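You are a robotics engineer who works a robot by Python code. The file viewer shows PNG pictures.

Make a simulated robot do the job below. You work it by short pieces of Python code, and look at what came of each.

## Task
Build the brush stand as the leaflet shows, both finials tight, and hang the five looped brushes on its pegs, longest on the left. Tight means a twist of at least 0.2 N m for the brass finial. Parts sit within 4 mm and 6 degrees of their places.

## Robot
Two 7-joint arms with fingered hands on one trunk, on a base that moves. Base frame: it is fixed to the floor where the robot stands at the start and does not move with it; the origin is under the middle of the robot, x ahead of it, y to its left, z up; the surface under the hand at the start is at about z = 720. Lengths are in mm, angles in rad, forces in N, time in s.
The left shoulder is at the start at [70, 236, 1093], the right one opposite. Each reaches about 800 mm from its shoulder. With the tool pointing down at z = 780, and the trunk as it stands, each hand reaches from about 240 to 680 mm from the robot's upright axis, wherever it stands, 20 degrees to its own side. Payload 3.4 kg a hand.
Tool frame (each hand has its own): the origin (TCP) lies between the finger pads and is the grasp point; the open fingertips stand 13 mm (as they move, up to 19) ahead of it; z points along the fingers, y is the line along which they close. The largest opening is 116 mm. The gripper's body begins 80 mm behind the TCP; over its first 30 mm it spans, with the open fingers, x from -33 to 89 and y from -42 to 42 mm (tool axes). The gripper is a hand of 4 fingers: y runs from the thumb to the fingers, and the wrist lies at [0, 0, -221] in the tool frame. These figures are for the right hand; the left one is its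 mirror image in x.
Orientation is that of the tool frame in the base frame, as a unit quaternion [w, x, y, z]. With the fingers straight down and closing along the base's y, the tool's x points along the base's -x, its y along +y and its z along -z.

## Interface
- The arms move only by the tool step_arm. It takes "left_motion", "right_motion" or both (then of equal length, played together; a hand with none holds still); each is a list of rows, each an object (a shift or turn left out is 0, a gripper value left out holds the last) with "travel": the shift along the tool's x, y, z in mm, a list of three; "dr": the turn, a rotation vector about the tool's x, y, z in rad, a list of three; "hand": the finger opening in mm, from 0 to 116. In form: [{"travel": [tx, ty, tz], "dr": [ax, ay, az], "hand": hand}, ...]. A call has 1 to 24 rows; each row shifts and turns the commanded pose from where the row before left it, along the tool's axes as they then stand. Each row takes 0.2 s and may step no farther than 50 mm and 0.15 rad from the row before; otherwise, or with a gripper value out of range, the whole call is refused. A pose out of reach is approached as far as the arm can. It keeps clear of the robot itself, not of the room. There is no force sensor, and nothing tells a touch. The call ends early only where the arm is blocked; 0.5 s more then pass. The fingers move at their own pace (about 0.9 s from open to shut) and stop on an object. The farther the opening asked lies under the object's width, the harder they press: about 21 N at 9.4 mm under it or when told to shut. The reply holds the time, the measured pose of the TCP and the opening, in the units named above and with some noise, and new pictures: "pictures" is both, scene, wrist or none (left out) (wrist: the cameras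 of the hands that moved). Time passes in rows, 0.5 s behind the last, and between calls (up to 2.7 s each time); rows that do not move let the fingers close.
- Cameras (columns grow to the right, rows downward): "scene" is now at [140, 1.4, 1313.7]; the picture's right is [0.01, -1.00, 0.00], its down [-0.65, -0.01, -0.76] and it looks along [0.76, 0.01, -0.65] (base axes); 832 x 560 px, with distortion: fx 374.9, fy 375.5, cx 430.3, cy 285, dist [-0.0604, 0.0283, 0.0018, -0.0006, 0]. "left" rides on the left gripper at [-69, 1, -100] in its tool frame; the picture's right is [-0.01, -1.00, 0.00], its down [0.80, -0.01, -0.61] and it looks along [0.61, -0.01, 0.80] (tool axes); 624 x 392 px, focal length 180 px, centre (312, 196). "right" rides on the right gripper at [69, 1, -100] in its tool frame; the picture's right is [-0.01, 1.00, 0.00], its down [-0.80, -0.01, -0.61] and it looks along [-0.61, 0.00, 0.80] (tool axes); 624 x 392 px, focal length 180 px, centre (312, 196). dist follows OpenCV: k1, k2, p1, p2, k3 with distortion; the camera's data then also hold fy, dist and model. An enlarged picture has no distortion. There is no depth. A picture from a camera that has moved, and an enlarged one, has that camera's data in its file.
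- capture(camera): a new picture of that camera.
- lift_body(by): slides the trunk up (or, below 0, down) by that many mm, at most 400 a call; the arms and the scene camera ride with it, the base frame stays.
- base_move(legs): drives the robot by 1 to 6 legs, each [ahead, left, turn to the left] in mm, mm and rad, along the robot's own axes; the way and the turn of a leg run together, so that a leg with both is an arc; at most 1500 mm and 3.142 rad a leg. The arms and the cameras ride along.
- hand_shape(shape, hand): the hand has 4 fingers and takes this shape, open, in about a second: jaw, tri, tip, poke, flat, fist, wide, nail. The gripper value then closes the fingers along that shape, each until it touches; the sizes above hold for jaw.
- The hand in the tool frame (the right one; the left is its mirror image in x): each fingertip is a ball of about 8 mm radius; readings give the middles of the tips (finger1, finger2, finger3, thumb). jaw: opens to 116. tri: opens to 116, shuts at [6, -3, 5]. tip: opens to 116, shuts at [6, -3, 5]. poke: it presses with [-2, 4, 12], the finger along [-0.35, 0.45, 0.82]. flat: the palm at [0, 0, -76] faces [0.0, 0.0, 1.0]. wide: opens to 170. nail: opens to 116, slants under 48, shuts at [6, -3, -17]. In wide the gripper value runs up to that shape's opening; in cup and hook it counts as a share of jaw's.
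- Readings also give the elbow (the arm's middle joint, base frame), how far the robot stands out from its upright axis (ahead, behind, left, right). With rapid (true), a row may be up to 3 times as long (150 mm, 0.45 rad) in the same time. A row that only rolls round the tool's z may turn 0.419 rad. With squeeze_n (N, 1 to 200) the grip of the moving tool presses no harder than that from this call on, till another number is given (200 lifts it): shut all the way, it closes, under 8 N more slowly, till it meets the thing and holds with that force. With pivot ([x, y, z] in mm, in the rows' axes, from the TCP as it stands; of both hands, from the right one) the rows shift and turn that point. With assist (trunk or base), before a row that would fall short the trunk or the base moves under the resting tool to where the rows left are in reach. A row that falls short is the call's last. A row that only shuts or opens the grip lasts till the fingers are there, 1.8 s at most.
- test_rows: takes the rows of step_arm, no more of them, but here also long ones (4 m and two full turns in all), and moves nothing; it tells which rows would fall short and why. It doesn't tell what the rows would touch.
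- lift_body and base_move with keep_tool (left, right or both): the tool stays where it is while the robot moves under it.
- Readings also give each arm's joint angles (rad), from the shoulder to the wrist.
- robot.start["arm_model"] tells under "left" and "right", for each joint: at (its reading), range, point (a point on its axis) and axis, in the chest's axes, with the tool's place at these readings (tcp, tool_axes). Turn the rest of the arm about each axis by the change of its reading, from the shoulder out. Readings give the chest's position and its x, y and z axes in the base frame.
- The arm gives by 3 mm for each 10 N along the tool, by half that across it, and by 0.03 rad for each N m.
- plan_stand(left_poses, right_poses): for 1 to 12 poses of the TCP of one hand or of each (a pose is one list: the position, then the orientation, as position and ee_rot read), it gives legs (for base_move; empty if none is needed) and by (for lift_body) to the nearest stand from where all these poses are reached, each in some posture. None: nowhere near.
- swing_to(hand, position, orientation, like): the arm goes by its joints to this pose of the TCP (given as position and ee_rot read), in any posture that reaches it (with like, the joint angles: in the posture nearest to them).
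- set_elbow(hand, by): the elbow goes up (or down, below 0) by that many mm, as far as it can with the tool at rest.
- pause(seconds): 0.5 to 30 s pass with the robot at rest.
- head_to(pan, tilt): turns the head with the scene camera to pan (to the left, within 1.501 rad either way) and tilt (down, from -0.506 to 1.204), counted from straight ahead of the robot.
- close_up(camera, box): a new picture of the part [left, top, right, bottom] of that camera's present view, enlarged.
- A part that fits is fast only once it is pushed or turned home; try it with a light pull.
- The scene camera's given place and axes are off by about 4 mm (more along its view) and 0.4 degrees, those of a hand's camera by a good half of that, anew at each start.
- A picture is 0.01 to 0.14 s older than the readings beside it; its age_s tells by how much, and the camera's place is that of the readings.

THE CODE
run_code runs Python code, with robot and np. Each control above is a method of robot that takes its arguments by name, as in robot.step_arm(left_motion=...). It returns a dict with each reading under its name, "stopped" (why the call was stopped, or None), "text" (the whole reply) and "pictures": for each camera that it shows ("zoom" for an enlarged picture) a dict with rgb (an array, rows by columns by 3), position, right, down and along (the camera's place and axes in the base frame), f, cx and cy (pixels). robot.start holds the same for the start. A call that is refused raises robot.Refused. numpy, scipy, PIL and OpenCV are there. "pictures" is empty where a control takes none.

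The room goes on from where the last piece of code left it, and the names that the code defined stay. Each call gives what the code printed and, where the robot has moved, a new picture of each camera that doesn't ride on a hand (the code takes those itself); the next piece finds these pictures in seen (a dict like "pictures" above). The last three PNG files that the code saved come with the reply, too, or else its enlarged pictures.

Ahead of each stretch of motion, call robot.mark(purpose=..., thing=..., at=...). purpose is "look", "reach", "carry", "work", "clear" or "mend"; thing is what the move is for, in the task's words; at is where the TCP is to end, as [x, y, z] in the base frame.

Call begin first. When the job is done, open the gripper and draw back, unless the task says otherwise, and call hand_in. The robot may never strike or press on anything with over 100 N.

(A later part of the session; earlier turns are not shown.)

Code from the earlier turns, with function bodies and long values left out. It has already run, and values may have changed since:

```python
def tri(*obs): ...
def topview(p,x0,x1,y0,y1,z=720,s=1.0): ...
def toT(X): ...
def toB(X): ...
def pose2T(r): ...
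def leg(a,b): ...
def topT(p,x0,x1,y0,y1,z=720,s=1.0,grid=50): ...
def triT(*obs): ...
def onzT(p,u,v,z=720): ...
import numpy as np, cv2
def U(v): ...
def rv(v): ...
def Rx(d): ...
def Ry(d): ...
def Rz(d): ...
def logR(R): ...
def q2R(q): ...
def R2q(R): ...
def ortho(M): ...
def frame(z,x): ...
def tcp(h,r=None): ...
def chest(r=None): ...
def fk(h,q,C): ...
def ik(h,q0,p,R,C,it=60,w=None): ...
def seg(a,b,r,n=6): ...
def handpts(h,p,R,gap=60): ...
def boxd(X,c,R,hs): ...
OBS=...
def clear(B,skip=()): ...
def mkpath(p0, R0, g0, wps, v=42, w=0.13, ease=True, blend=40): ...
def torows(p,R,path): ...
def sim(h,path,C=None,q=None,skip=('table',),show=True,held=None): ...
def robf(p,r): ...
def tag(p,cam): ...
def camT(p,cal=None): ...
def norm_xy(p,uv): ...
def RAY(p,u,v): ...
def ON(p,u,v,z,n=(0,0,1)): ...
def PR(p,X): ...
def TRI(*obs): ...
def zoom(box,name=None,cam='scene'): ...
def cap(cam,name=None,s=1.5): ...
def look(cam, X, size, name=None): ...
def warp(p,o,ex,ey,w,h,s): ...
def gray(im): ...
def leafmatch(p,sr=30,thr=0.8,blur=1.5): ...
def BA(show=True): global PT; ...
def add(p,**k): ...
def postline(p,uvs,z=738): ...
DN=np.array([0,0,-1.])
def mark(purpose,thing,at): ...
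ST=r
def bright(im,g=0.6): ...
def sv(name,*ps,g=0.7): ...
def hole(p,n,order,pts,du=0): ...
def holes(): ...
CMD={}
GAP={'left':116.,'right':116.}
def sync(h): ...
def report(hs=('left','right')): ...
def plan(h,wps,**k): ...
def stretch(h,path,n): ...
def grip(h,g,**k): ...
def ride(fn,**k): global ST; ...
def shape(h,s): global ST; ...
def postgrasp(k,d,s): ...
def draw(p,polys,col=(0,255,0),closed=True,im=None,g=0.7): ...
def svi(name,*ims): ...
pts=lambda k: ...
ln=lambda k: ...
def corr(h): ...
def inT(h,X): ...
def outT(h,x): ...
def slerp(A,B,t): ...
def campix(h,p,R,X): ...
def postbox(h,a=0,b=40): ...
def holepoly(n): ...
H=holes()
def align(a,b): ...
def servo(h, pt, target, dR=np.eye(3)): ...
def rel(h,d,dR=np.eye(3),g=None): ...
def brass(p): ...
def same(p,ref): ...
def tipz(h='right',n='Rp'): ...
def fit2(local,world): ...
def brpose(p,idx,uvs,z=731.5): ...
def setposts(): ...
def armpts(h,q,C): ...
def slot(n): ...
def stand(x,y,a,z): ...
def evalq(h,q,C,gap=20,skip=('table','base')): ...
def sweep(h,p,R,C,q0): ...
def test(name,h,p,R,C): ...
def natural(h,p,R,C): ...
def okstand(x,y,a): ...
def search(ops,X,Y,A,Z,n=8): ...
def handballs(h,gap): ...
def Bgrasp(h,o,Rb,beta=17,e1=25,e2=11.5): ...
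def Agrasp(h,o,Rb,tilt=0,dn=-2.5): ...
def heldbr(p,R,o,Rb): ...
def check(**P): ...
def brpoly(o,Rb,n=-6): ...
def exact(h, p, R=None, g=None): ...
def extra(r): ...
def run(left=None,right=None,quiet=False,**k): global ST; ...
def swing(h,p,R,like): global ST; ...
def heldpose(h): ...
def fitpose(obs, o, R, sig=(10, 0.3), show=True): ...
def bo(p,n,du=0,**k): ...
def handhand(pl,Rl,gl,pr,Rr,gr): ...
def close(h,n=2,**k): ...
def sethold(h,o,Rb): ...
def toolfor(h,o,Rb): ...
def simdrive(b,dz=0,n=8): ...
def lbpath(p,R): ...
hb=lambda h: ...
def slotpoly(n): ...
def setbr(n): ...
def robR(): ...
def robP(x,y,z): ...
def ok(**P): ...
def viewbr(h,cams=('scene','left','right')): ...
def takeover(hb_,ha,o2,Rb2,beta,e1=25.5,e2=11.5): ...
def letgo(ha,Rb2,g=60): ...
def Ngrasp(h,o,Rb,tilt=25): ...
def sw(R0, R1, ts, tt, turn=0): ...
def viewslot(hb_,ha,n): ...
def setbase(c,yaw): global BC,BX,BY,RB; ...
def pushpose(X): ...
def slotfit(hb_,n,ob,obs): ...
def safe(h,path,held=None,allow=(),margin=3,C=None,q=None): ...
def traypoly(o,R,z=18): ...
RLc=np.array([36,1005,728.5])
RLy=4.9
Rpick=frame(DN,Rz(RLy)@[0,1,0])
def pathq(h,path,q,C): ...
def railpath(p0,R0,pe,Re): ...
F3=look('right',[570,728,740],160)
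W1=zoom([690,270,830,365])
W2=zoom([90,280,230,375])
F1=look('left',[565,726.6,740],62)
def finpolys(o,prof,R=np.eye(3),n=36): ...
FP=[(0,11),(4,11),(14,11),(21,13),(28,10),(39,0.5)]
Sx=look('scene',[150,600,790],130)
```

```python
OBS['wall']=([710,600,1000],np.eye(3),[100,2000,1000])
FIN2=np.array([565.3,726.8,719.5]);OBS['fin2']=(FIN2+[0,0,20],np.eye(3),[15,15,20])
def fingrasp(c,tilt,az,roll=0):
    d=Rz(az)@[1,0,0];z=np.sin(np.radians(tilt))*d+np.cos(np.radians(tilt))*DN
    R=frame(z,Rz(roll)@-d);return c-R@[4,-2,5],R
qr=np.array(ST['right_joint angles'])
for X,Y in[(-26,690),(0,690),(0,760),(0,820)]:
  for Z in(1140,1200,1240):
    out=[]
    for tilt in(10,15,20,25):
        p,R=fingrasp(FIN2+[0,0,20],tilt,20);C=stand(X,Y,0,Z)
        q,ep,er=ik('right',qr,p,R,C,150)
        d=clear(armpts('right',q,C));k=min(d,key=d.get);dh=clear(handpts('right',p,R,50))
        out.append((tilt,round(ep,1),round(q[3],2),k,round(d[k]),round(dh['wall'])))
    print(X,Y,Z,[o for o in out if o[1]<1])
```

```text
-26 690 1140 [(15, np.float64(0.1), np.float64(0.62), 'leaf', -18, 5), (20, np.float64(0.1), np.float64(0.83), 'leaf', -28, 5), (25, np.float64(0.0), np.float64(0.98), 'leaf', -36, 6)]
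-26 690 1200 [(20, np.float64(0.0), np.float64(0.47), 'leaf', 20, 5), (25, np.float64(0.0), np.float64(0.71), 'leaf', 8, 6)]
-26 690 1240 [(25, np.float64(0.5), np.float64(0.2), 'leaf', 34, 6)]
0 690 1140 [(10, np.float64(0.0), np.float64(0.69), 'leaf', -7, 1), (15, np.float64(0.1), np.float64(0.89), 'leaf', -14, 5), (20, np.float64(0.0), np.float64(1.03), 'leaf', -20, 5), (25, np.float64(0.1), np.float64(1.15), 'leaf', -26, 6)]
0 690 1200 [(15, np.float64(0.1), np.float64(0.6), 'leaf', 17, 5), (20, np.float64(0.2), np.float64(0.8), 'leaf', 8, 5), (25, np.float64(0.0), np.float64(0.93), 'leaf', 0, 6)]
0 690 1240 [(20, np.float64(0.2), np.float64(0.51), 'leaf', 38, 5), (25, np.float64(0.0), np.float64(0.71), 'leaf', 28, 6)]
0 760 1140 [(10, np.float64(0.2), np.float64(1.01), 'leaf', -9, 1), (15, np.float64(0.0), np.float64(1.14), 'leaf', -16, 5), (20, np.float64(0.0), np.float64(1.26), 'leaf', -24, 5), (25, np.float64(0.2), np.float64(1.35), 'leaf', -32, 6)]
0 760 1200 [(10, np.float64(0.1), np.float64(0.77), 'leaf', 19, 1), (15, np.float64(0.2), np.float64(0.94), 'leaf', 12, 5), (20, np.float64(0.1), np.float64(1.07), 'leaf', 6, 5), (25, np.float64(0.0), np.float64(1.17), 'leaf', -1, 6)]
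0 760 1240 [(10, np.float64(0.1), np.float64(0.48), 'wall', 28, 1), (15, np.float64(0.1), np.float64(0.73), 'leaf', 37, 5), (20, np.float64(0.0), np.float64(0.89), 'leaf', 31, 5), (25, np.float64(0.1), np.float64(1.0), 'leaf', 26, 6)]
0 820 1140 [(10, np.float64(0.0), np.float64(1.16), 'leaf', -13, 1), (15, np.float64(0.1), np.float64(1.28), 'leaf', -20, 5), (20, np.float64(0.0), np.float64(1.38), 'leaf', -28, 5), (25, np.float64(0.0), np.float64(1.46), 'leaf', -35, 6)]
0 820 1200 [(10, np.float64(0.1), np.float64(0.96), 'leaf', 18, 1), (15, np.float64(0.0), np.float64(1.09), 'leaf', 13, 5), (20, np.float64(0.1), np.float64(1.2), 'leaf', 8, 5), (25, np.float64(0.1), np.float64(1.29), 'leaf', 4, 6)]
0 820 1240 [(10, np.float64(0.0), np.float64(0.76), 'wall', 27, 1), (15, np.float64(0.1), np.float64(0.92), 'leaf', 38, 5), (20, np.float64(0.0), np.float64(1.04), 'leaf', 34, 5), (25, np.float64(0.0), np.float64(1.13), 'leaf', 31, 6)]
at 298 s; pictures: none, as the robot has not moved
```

```python
pg,Rg=fingrasp(FIN2+[0,0,20],12,0)
p0,R0=CMD['left']
pl=plan('left',[(np.array([362,780,850.]),R0,55),(np.array([352,950,860.]),R0,50),(np.array([275,1000,875.]),Rpick,50)])
ql=safe('left',pl)
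pr0,Rr0=CMD['right']
pr=plan('right',[(np.array([400,390,980.]),slerp(Rr0,Rg,0.5),50),(np.array([365,470,1020.]),Rg,60),(np.array([365,570,1020.]),Rg,60)])
qr=safe('right',pr)
for X,Y,Z in[(-20,820,1225),(-20,850,1235),(-20,820,1240)]:
    C=stand(X,Y,0,Z);d=np.array([X+26,Y-689.8,Z-1287]);s=(pr[-1][0]+d,Rg,60)
    pb=mkpath(*s,[(np.array([470,720,910.]),Rg,60),(pg+[-15,0,70],Rg,60),(pg,Rg,50)])
    try: safe('right',pb,C=C,q=qr,allow=('hand-fin2','hand-table'))
    except AssertionError as e: print(e)
    print(okstand(X,Y,0),{k:round(v) for k,v in clear(armpts('left',ql,C)).items() if v<60})
```

```text
left 10 rows; ik err 0.0 q [0.51, 1.44, -1.19, 2.22, 1.03, -1.13, 0.97] q2max 1.44 elbow [  85.3 1191.7 1238.4] {'hand-postL': (20, 3)}
right 10 rows; ik err 0.3 q [1.18, 0.79, -1.37, 2.24, 1.1, -1.64, -0.19] q2max 1.33 elbow [ 239.9  276.6 1212. ] {}
right 9 rows; ik err 0.1 q [1.02, 0.1, -1.47, 0.69, 1.03, -1.02, -0.87] q2max 0.76 elbow [ 283.4  584.9 1085.5] {'hand-wall': (11, 8), 'hand-table': (8, 8), 'hand-base': (29, 8), 'hand-fin2': (8, 8), 'arm-leaf': (32, 8)}
True {}
right 9 rows; ik err 0.1 q [1.01, 0.17, -1.46, 0.72, 1.04, -1.0, -0.91] q2max 0.79 elbow [ 280.3  595.8 1091.5] {'hand-wall': (11, 8), 'hand-table': (8, 8), 'hand-base': (29, 8), 'hand-fin2': (8, 8)}
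True {}
right 9 rows; ik err 0.2 q [1.01, 0.04, -1.46, 0.57, 1.04, -0.98, -0.92] q2max 0.77 elbow [ 280.3  600.5 1096.5] {'hand-wall': (11, 8), 'hand-table': (8, 8), 'hand-base': (29, 8), 'hand-fin2': (8, 8)}
True {}
at 298 s; pictures: none, as the robot has not moved
```

```python
mark('reach','brass finial behind the base (picked early, before the rail bars the way)',pg)
shape('right','tri');print(ST['right_fingertips'],ST['right_finger_gap'],GAP)
pr=plan('right',[(np.array([400,390,980.]),slerp(Rr0,Rg,0.5),70),(np.array([365,470,1020.]),Rg,56),(np.array([365,570,1020.]),Rg,56)])
safe('right',pr);ok(left=pl,right=pr)
run(left=pl,right=pr);print(ST['right_fingertips'],ST['right_finger_gap'])
S5=cap('scene');Dl1=look('scene',[*H['Lp'][:2],1035],90);Dr1=look('scene',[*H['Rp'][:2],1035],90);sv('a.png',Dl1,Dr1)
```

```text
115.3 [[18.4, 63.6, 4.8], [-19.3, 63.9, 5.2], [-19.1, -64.9, 4.8], [19.1, -64.9, 5.5]]
[[18.4, 63.6, 4.8], [-19.3, 63.9, 5.2], [-19.1, -64.9, 4.8], [19.1, -64.9, 5.5]] 115.3 {'left': 60.0, 'right': 116.0}
right 10 rows; ik err 0.3 q [1.18, 0.79, -1.37, 2.24, 1.1, -1.64, -0.19] q2max 1.33 elbow [ 239.9  276.6 1212. ] {}
left at [ 276.4 1002.   874.9] off cmd [ 1.4  2.  -0.1] mrad [-2.3 -1.6 -2.4] gap 51.1 q [0.5, 1.44, -1.18, 2.22, 1.02, -1.13, 0.97] elbow [  83.4 1193.1 1241.6]
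right at [ 364.9  571.7 1019.4] off cmd [-0.1  1.7 -0.6] mrad [-1.7 -5.1 -7.6] gap 55.8 q [1.21, 0.8, -1.4, 2.25, 1.1, -1.62, -0.17] elbow [ 239.9  276.2 1217.3]
[[19.0, 34.9, 3.7], [-18.9, 34.2, 5.7], [-18.8, -36.2, 5.4], [18.6, -36.6, 4.4]] 55.8
at 301 s; pictures: scene, a.png
```

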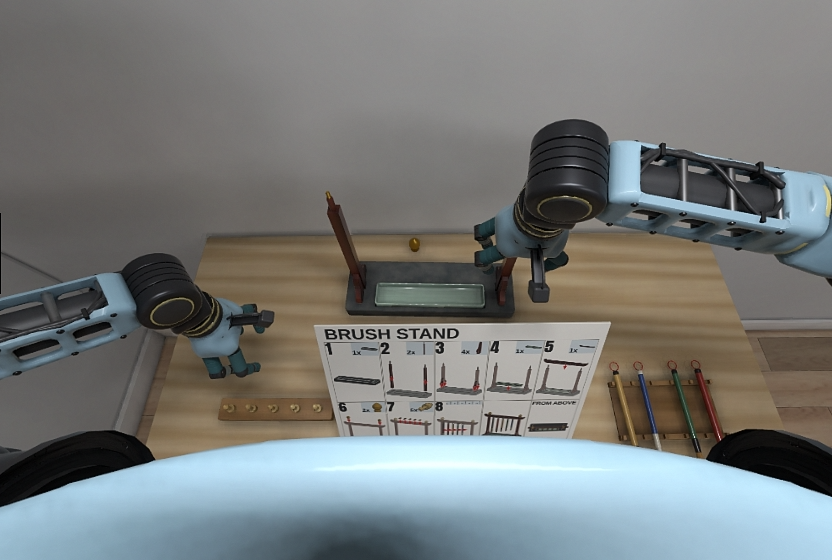

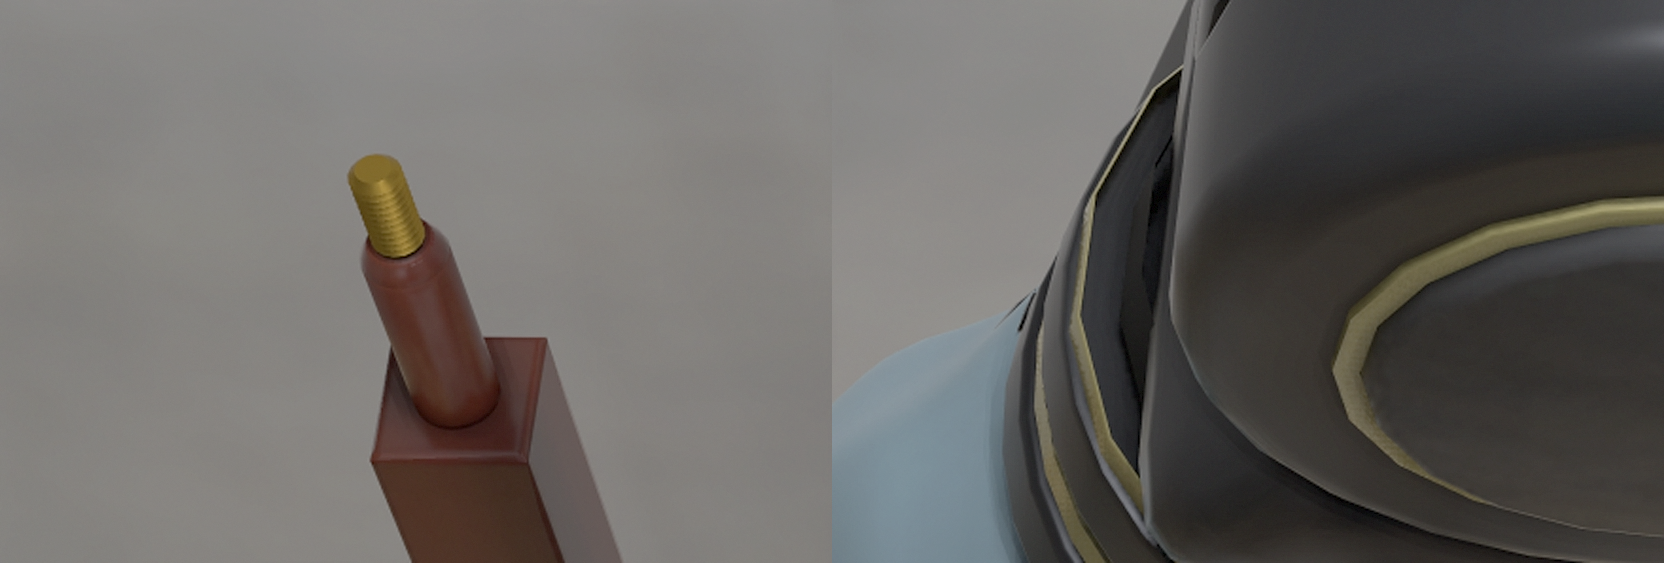

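```python
pg,Rg=fingrasp(FIN2+[0,0,20],8,0);pg=FIN2+[0,0,20]-Rg[:,2]*5
qr=np.array(ST['right_joint angles'])
for X,Y,Z in[(-20,850,1222),(-20,870,1228)]:
    C=stand(X,Y,0,Z);d=np.array([X+26,Y-689.8,Z-1287]);s=(CMD['right'][0]+d,CMD['right'][1],116)
    pb=mkpath(*s,[(np.array([480,727,900.]),Rg,60),(pg+[-10,0,60],Rg,45),(pg,Rg,40)])
    try: safe('right',pb,C=C,q=qr,allow=('hand-fin2','hand-table'))
    except AssertionError as e: print(e)
    simdrive([X,Y,0],Z-1287)
```

```text
right 9 rows; ik err 0.1 q [1.04, 0.16, -1.47, 0.68, 1.13, -1.07, -0.96] q2max 0.78 elbow [ 285.7  599.5 1087.3] {'hand-wall': (7, 8), 'hand-table': (8, 8), 'hand-base': (26, 7), 'hand-postL': (27, 1), 'hand-fin2': (5, 7), 'arm-leaf': (34, 8), 'arm-wall': (26, 8)}
drive {'lefthandleaf': (51, np.float64(0.0)), 'righthandleaf': (46, np.float64(1.0)), 'righthandpostR': (49, np.float64(0.1)), 'righthandtipR': (53, np.float64(0.0)), 'lefthandpegs': (63, np.float64(0.7)), 'righthandpostL': (68, np.float64(1.0))} okstand True
right 9 rows; ik err 0.1 q [1.03, 0.2, -1.47, 0.7, 1.14, -1.05, -0.99] q2max 0.79 elbow [ 283.5  607.9 1091.2] {'hand-wall': (7, 8), 'hand-table': (8, 8), 'hand-base': (26, 7), 'hand-postL': (17, 1), 'hand-fin2': (5, 7), 'arm-wall': (26, 8)}
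drive {'lefthandleaf': (51, np.float64(0.0)), 'righthandleaf': (50, np.float64(1.0)), 'righthandpostR': (50, np.float64(0.1)), 'righthandtipR': (53, np.float64(0.0)), 'righthandpostL': (58, np.float64(1.0)), 'righthandtipL': (64, np.float64(1.0))} okstand True
at 301 s; pictures: none, as the robot has not moved
```

```python
mark('reach','brass finial behind the base',pg)
shape('right','jaw')
ride(robot.base_move,legs=[leg(pose2T(ST),[-22,850,0])]);print(pose2T(ST),extra(ST))
Dl2=look('scene',[*H['Lp'][:2],1035],90);Dr2=look('scene',[*H['Rp'][:2],1035],90)
ride(robot.lift_body,by=-65);print(chest()[0]);report()
pb=plan('right',[(np.array([480,727,900.]),Rg,56),(pg+[-9,0,60],Rg,42)])
safe('right',pb);ok(right=pb);run(right=pb)
A=look('right',FIN2+[0,0,20],80);B=look('scene',FIN2+[0,0,20],120)
FP=[(0,11),(4,11),(20,15),(29,11),(39.5,0.5)]
svi('a.png',draw(A,finpolys(FIN2,FP)),draw(B,finpolys(FIN2,FP)));sv('b.png',cap('right'));sv('c.png',Dl2,Dr2)
```

```text
115.0 [[18.9, 65.9, 5.0], [-18.6, 64.0, 5.6], [-19.3, -64.1, 5.8], [19.7, -64.7, 5.1]]
robot [-19.6 853.2  -0. ] -0.001 chest z 1287.7
[-19.6 853.2  -0. ] []
robot [-19.6 853.2  -0. ] -0.001 chest z 1222.6
[ -20.1  852.3 1222.6]
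left at [ 281.5 1163.1  809.3] off cmd [ 1.5  2.2 -0.1] mrad [-2.3 -1.6  0. ] gap 51.1 q [0.51, 1.44, -1.18, 2.23, 1.03, -1.13, 0.97] elbow [  91.1 1354.3 1174.5]
right at [370.1 733.  954. ] off cmd [-0.3  1.6 -0.6] mrad [-1.7 -5.1 -7.6] gap 115.3 q [1.22, 0.8, -1.4, 2.25, 1.11, -1.62, -0.16] elbow [ 244.3  440.  1154.8]
right 8 rows; ik err 0.0 q [1.12, 0.32, -1.46, 1.03, 1.12, -1.21, -0.82] q2max 0.78 elbow [ 288.   554.6 1109. ] {'hand-wall': (16, 7), 'hand-postL': (28, 1), 'hand-fin2': (33, 7), 'arm-wall': (33, 7)}
right at [556.3 725.7 803.9] off cmd [ 0.7 -1.1 -0.6] mrad [-6.7 -6.8 -9.1] gap 42.2 q [1.1, 0.34, -1.44, 1.07, 1.09, -1.23, -0.79] elbow [ 284.8  552.1 1103.9]
at 308 s; pictures: scene, a.png, b.png, c.png
```

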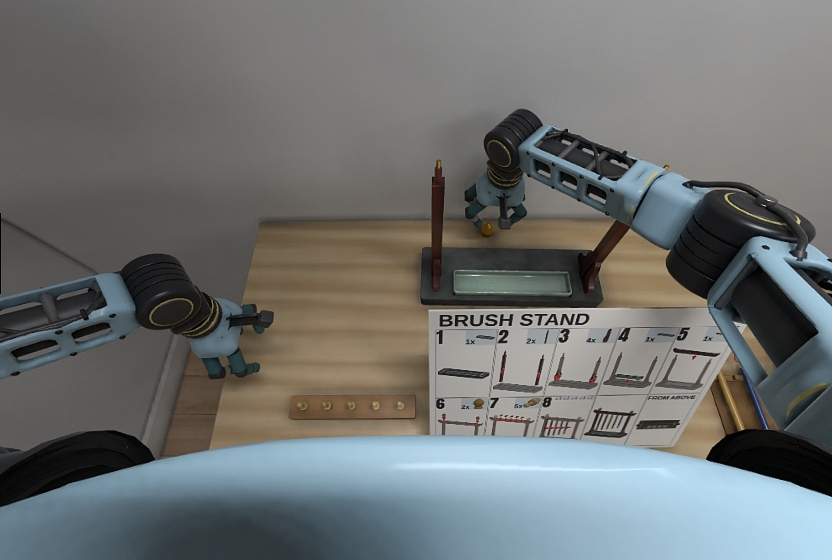

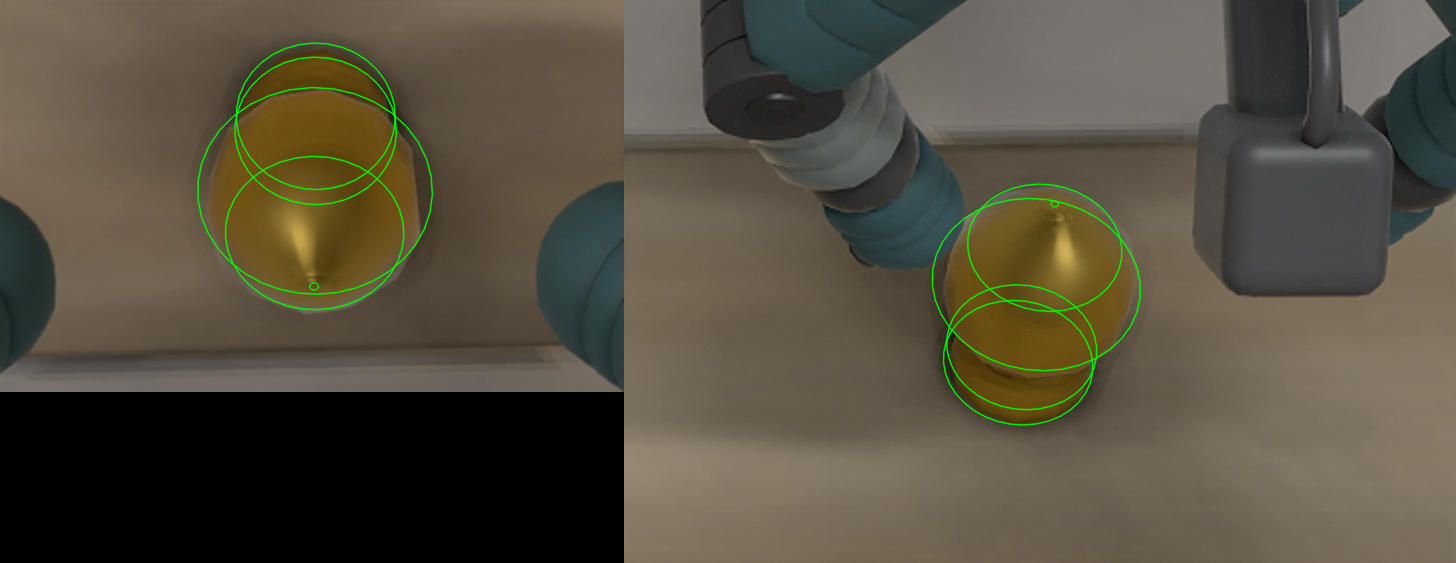

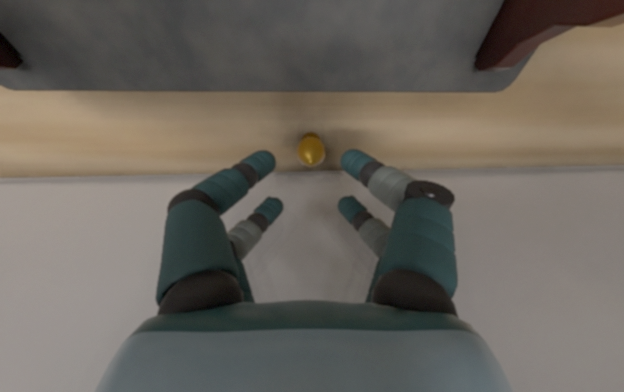

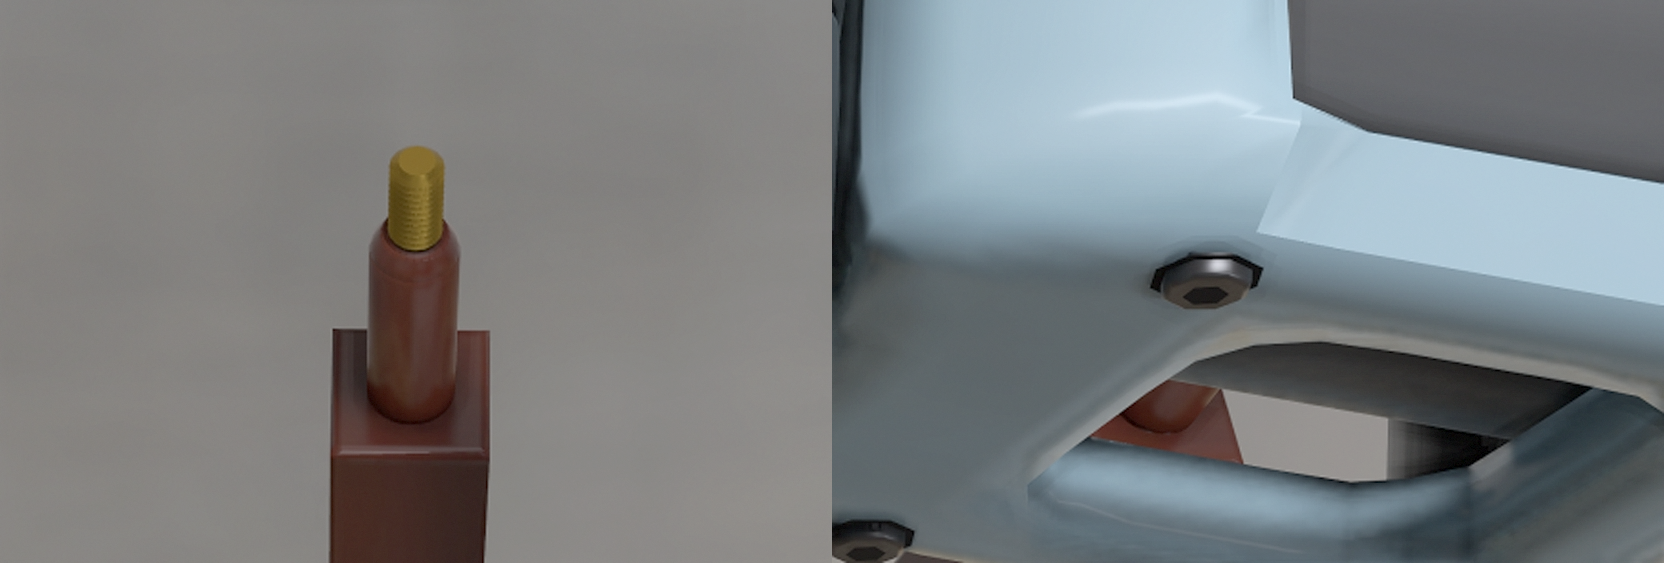

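```python
A=look('right',FIN2+[0,0,20],56)
print(TRI((F1,184,285),(B,1059-624,217)))
FP=[(0,10.5),(3.5,10.5),(10,7),(17,12.6),(26,13.6),(33,8.5),(39.5,0.5)]
o=FIN2+[-0.3,0,0]
svi('a.png',draw(A,finpolys(o,FP)),bright(A['rgb'],0.55));svi('b.png',draw(F1,finpolys(o,FP)),bright(F1['rgb'],0.55))
Lf=look('left',[121,963,740],70);Sf=look('scene',[232,690,918],260);sv('c.png',Lf,Sf,g=0.55)
```

```text
(array([563.4, 726.2, 759.7]), array([0.7, 0.7]))
Traceback (most recent call last):
  File "code154", line 6, in <module>
    Lf=look('left',[121,963,740],70);Sf=look('scene',[232,690,918],260);sv('c.png',Lf,Sf,g=0.55)
Refused: 726 is not a number from 0 to 624
at 308 s; pictures: a.png, b.png
```

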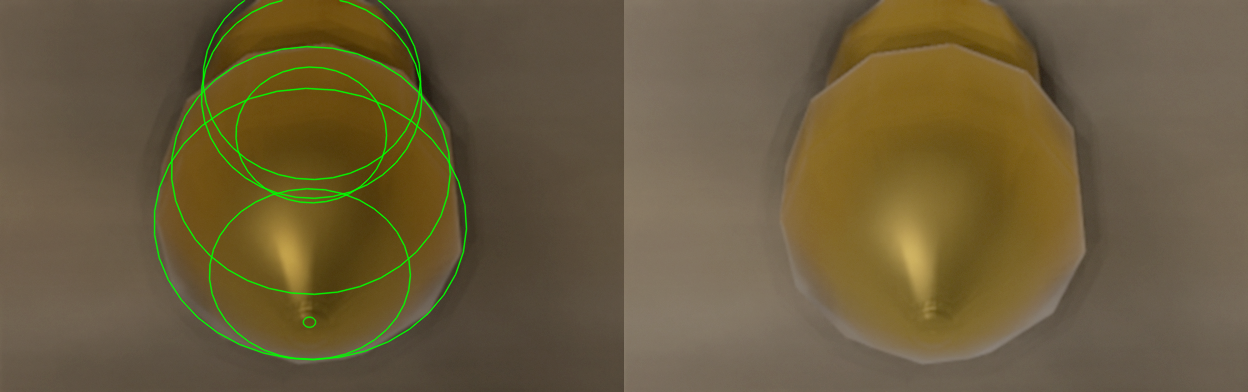

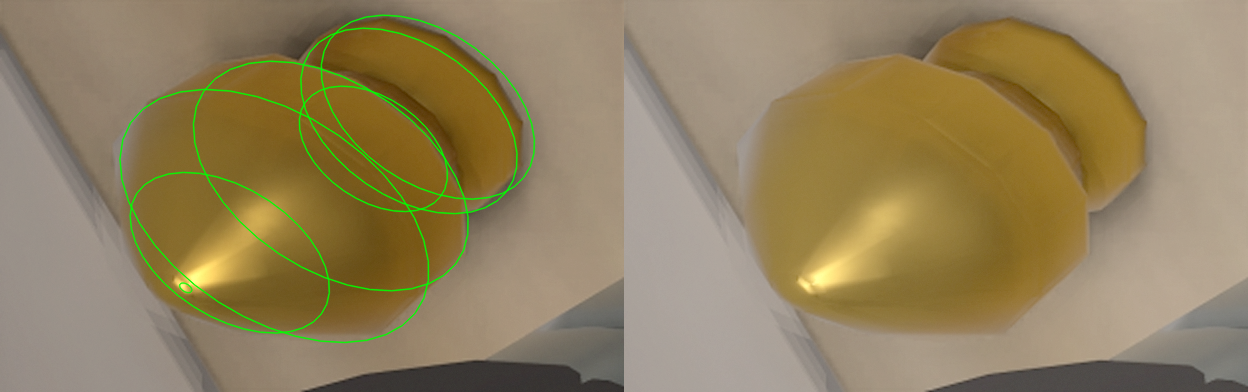

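```python
FIN2=np.array([564.6,726.6,719.5]);FP=[(0,10.3),(3.5,10.3),(10,7),(17,12.8),(26,13.4),(33,9),(40,0.5)]
pm,Rm=tcp('right');dR=Rm@CMD['right'][1].T;off=pm-CMD['right'][0]
Rv=frame(DN,[-1,0,0]);Rg=dR.T@Rv
pg=FIN2+[0,0,22.5]-Rv@[-19,0,5]-off
pb=plan('right',[(pg+[0,0,30],Rg,42),(pg,Rg,40)])
print(pg);safe('right',pb,allow=('hand-fin2','hand-table'));check(right=pb)
```

```text
[544.9 727.7 747.6]
right 4 rows; ik err 0.1 q [1.06, 0.09, -1.42, 0.55, 1.21, -1.19, -1.09] q2max 0.29 elbow [ 288.3  619.2 1091.2] {'hand-wall': (11, 2), 'hand-table': (14, 3), 'hand-base': (8, 3), 'hand-fin2': (3, 3), 'arm-wall': (15, 2)}
['every row is in reach']
at 308 s; pictures: scene
```

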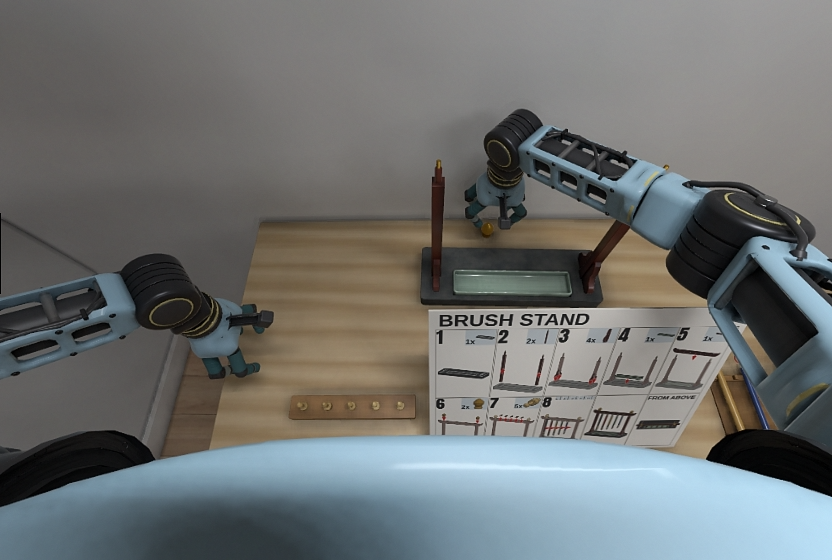

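```python
run(right=pb)
pm,Rm=tcp('right');print('finial in tool',(FIN2+[0,0,22.5]-pm)@Rm)
A=look('right',FIN2+[0,0,20],80);B=look('scene',FIN2+[0,0,20],120)
svi('a.png',draw(A,finpolys(FIN2,FP)),draw(B,finpolys(FIN2,FP)))
```

```text
right at [545.3 726.6 747.3] off cmd [ 0.4 -1.  -0.3] mrad [ -2.7  -1.9 -11.8] gap 38.7 q [1.05, 0.12, -1.4, 0.61, 1.19, -1.21, -1.06] elbow [ 289.   610.1 1088.8]
finial in tool [-19.3   0.    5.2]
at 309 s; pictures: scene, a.png
```

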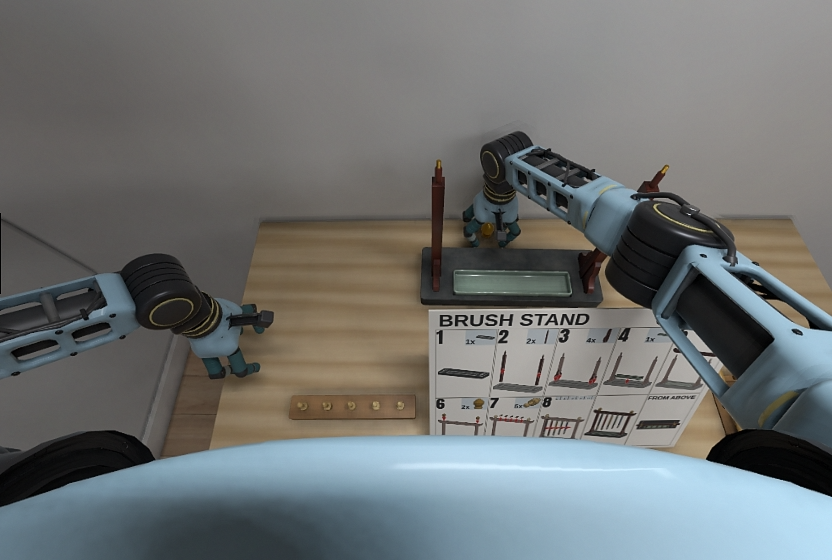

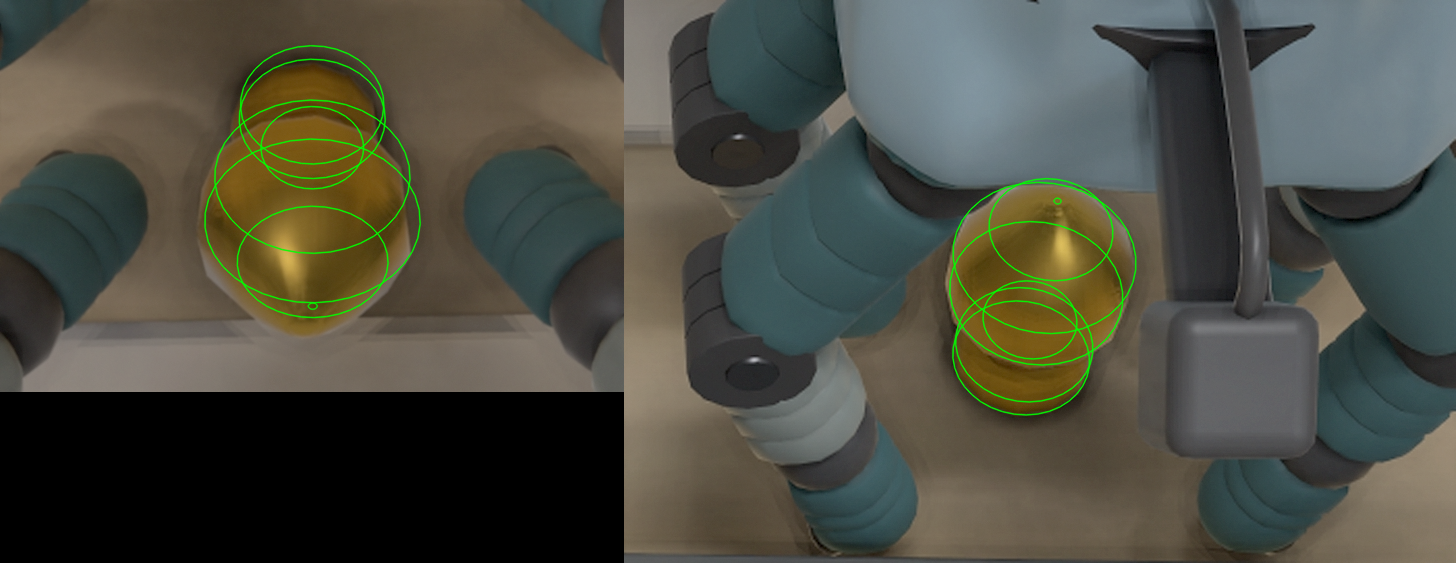

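```python
close('right');print(ST['right_fingertips'])
A0=look('right',FIN2+[0,0,20],80);B0=look('scene',FIN2+[0,0,20],120)
sv('a.png',A0,B0)
```

```text
right at [545.8 726.6 747.7] off cmd [ 1.  -1.1  0.1] mrad [ -2.7  -1.9 -11.8] gap 8.0 q [1.05, 0.12, -1.4, 0.61, 1.19, -1.21, -1.06] elbow [ 288.9  612.3 1091.8]
[[18.9, 5.4, 3.9], [-18.7, 15.8, 4.0], [-19.1, -19.0, 4.2], [19.4, -4.1, 3.1]]
at 316 s; pictures: scene, a.png
```

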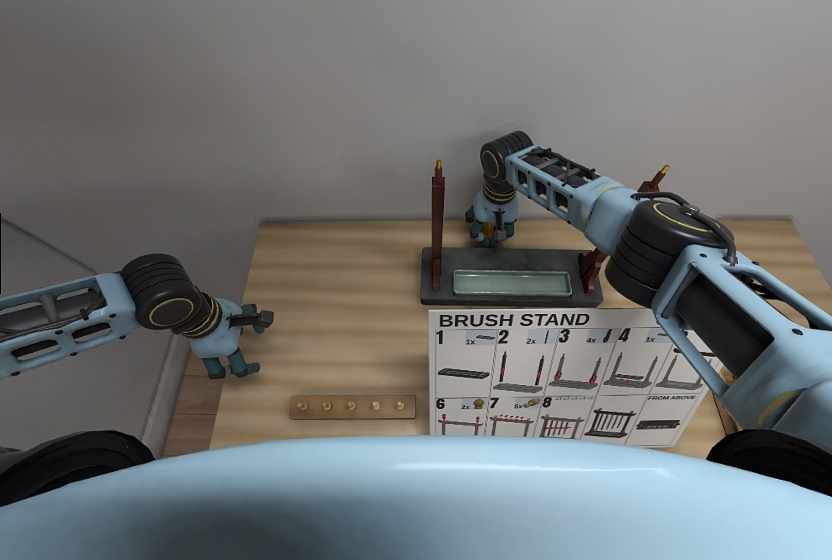

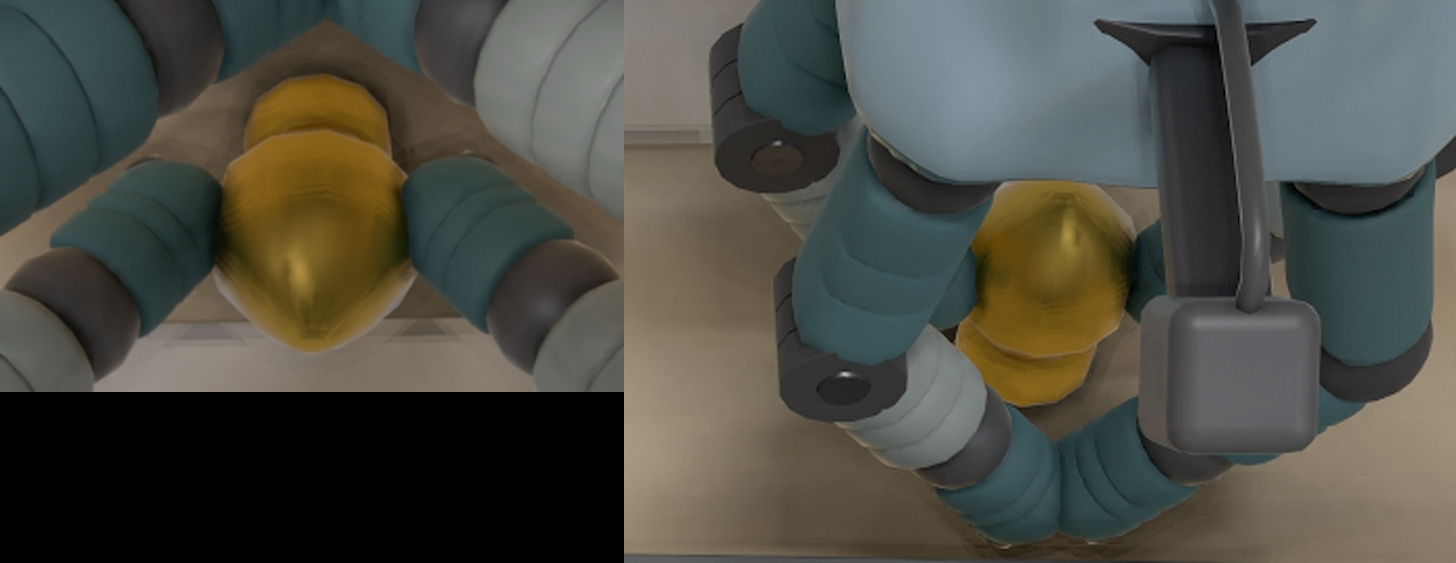

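```python
pm,Rm=tcp('right');sethold('right',FIN2+[0.3,0.5,1],np.eye(3));del OBS['fin2']
finB=np.array([[-19,0,z,14] for z in(-5,5,16)])
p0,R0=CMD['right']
pr=plan('right',[(p0+[-2,0,45],R0,0),(np.array([470,715,900.]),R0,0),(np.array([365,640,1010.]),R0,0),(np.array([355,540,1020.]),R0,0)])
safe('right',pr,held=finB,allow=('hand-table','held-table'));ok(right=pr)
mark('carry','brass finial, lifted clear to wait for the rail',pr[-1][0])
run(right=pr[:3]);A1=look('right',outT('right',[-19,0,7]),80);sv('a.png',A0,A1);print(ST['right_fingertips'])
```

```text
held [-19.2   0.5  27.1] [[-1.0, 0.0, 0.0], [0.0, 1.0, 0.0], [-0.0, 0.0, -1.0]]
right 12 rows; ik err 0.1 q [1.2, 1.39, -1.11, 2.18, 1.58, -1.68, -0.81] q2max 1.39 elbow [ 118.9  350.5 1207.9] {'hand-wall': (12, 0), 'hand-base': (14, 0), 'arm-wall': (15, 0), 'held-wall': (33, 0), 'held-table': (20, 0)}
right at [508.9 720.1 843.2] off cmd [ 0.3 -1.6  0.1] mrad [-3.3 -4.7 -9. ] gap 8.0 q [1.14, 0.46, -1.42, 1.29, 1.22, -1.42, -0.74] elbow [ 280.2  516.2 1121.5]
[[18.9, 5.4, 3.9], [-18.7, 15.8, 4.0], [-19.1, -19.0, 4.2], [19.4, -4.1, 3.1]]
at 319 s; pictures: scene, a.png
```

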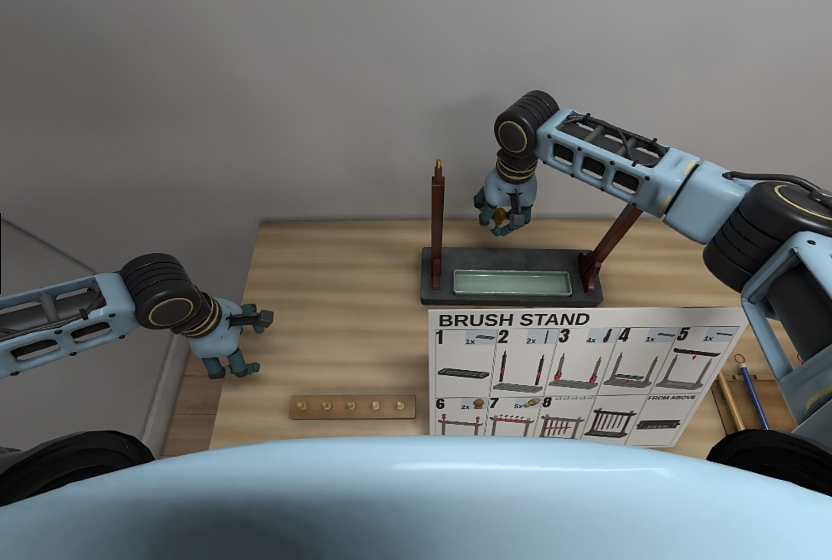

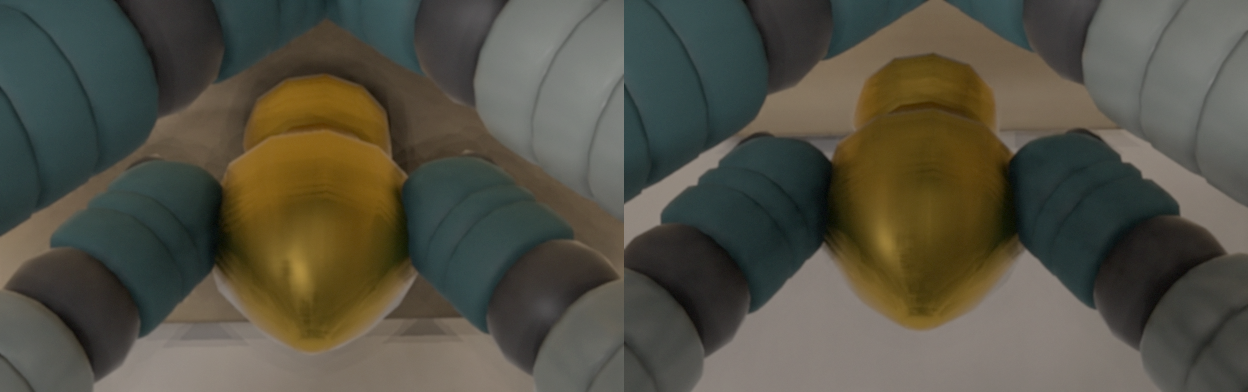

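```python
run(right=pr[3:])
mark('reach','rail',RLc+[0,0,7])
ride(robot.lift_body,by=65)
simdrive([-260,695,0])
ride(robot.base_move,legs=[leg(pose2T(ST),[-260,695,0])]);print(extra(ST));report()
Dl3=look('scene',[*H['Lp'][:2],1035],90);Dr3=look('scene',[*H['Rp'][:2],1035],90);sv('c.png',Dl3,Dr3)
RS=look('scene',RLc,480);RL=cap('left');sv('a.png',RS);sv('b.png',RL)
```

```text
right at [ 352.2  540.9 1019.6] off cmd [-2.8  0.9 -0.4] mrad [-3.8 -0.3 -9. ] gap 7.8 q [1.23, 1.41, -1.15, 2.2, 1.59, -1.67, -0.8] elbow [ 114.1  348.9 1209.9]
robot [-19.6 853.2  -0. ] -0.001 chest z 1287.0
drive {'righthandtipR': (70, np.float64(0.0))} okstand True
robot [-262.5  695.    -0. ] -0.007 chest z 1287.7
[]
left at [  40.4 1005.1  874.3] off cmd [1.5 2.1 0.3] mrad [-2.3 -1.6  0. ] gap 51.1 q [0.51, 1.44, -1.19, 2.22, 1.03, -1.13, 0.97] elbow [-151.9 1197.7 1239.5]
right at [ 108.9  383.2 1084.9] off cmd [-2.7  0.9 -0.4] mrad [-3.8 -0.2 -9. ] gap 7.8 q [1.27, 1.41, -1.19, 2.2, 1.59, -1.67, -0.79] elbow [-130.5  191.5 1276. ]
at 330 s; pictures: scene, c.png, a.png, b.png
```

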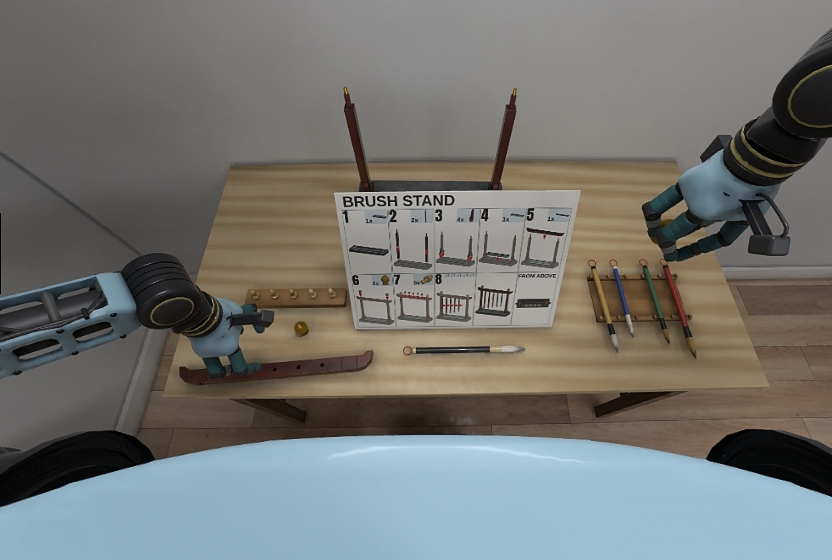

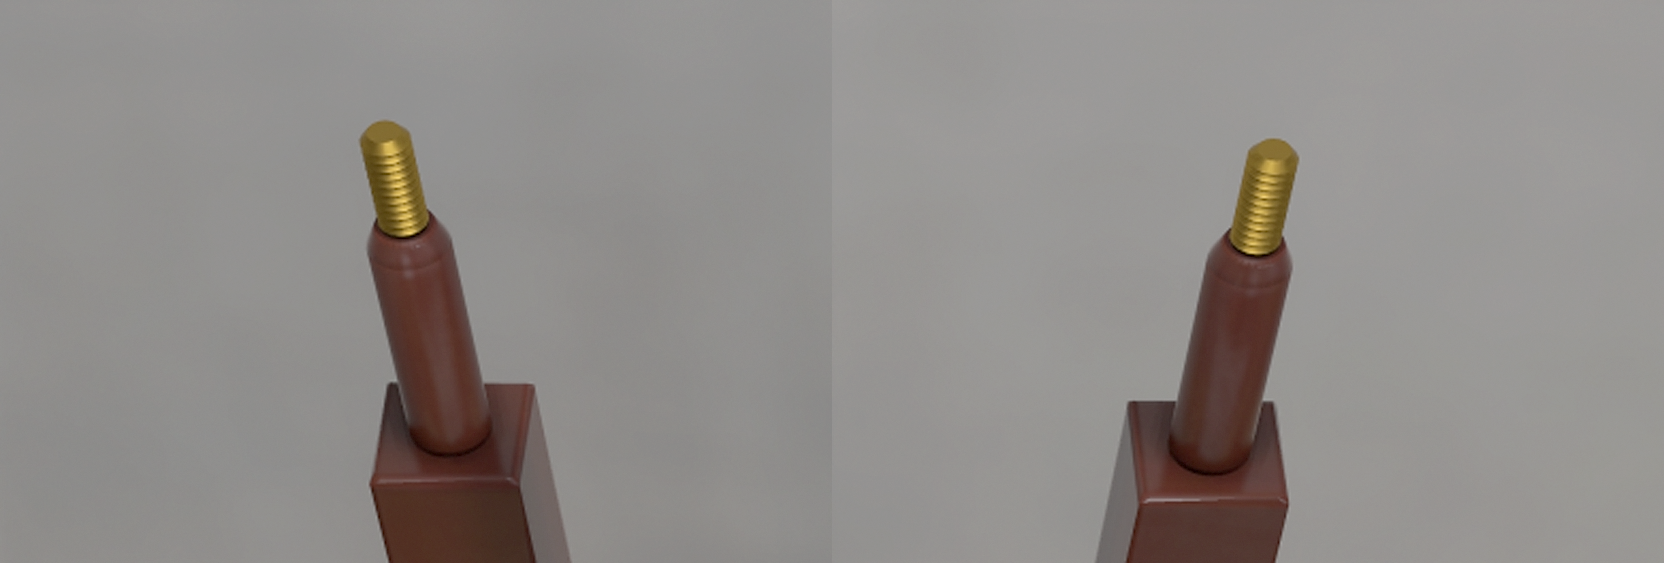

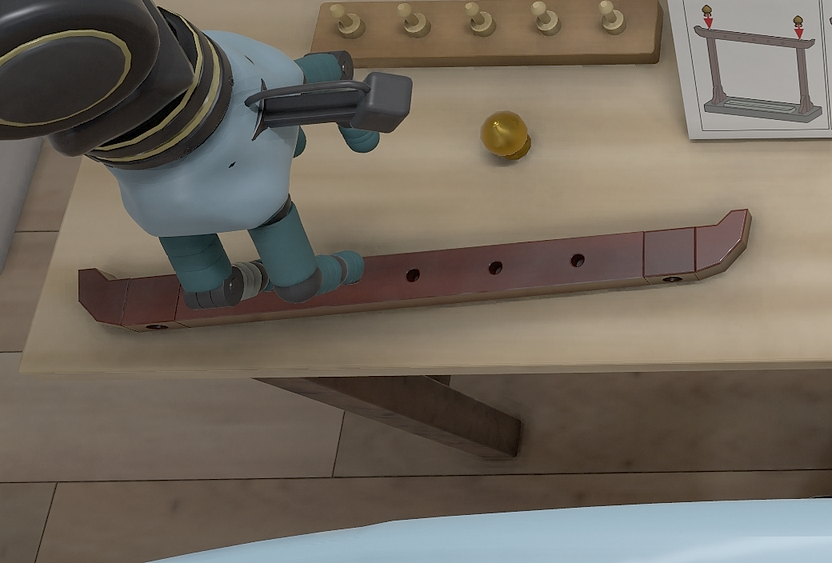

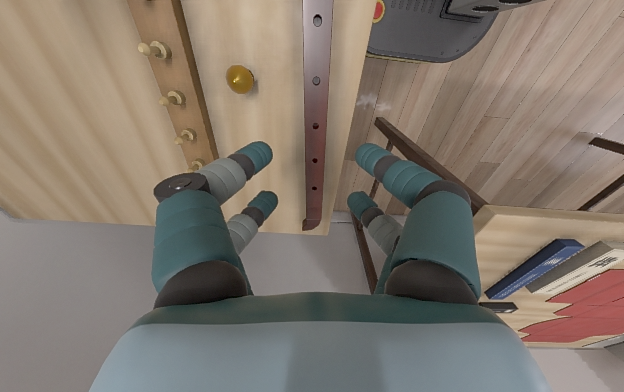

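```python
Ra=look('scene',RLc+Rz(RLy)@[0,-150,0],130);Rb_=look('scene',RLc+Rz(RLy)@[0,150,0],130)
Rc=look('left',RLc+Rz(RLy)@[0,-70,9],110);Rd=look('left',RLc+Rz(RLy)@[0,100,9],200)
sv('a.png',Rb_,Ra,g=0.55);sv('b.png',Rc,Rd,g=0.55)
for u,v in[(413,275),(495,268),(578,261)]: print(ON(RS,u,v,737.5))
for u,v in[(317,20.5),(316,81),(315.5,126),(315,160.5),(314.5,188)]: print(ON(RL,u,v,737.5))
print(TRI((RS,413,275),(RL,315.5,126)),TRI((RS,495,268),(RL,316,81)),TRI((RS,578,261),(RL,317,20.5)))
```

```text
[  35.6 1007.4  737.5]
[ 39.2 959.7 737.5]
[ 42.8 911.2 737.5]
[ 43.5 912.6 737.5]
[ 39.5 960.5 737.5]
[  35.1 1008.5  737.5]
[  30.9 1056.   737.5]
[  26.9 1103.7  737.5]
(array([  35.3, 1007.8,  737.9]), array([0.6, 0.6])) (array([ 39.6, 960.5, 735.6]), array([0.2, 0.2])) (array([ 43.6, 912.2, 734.3]), array([0.1, 0.1]))
at 333 s; pictures: a.png, b.png
```

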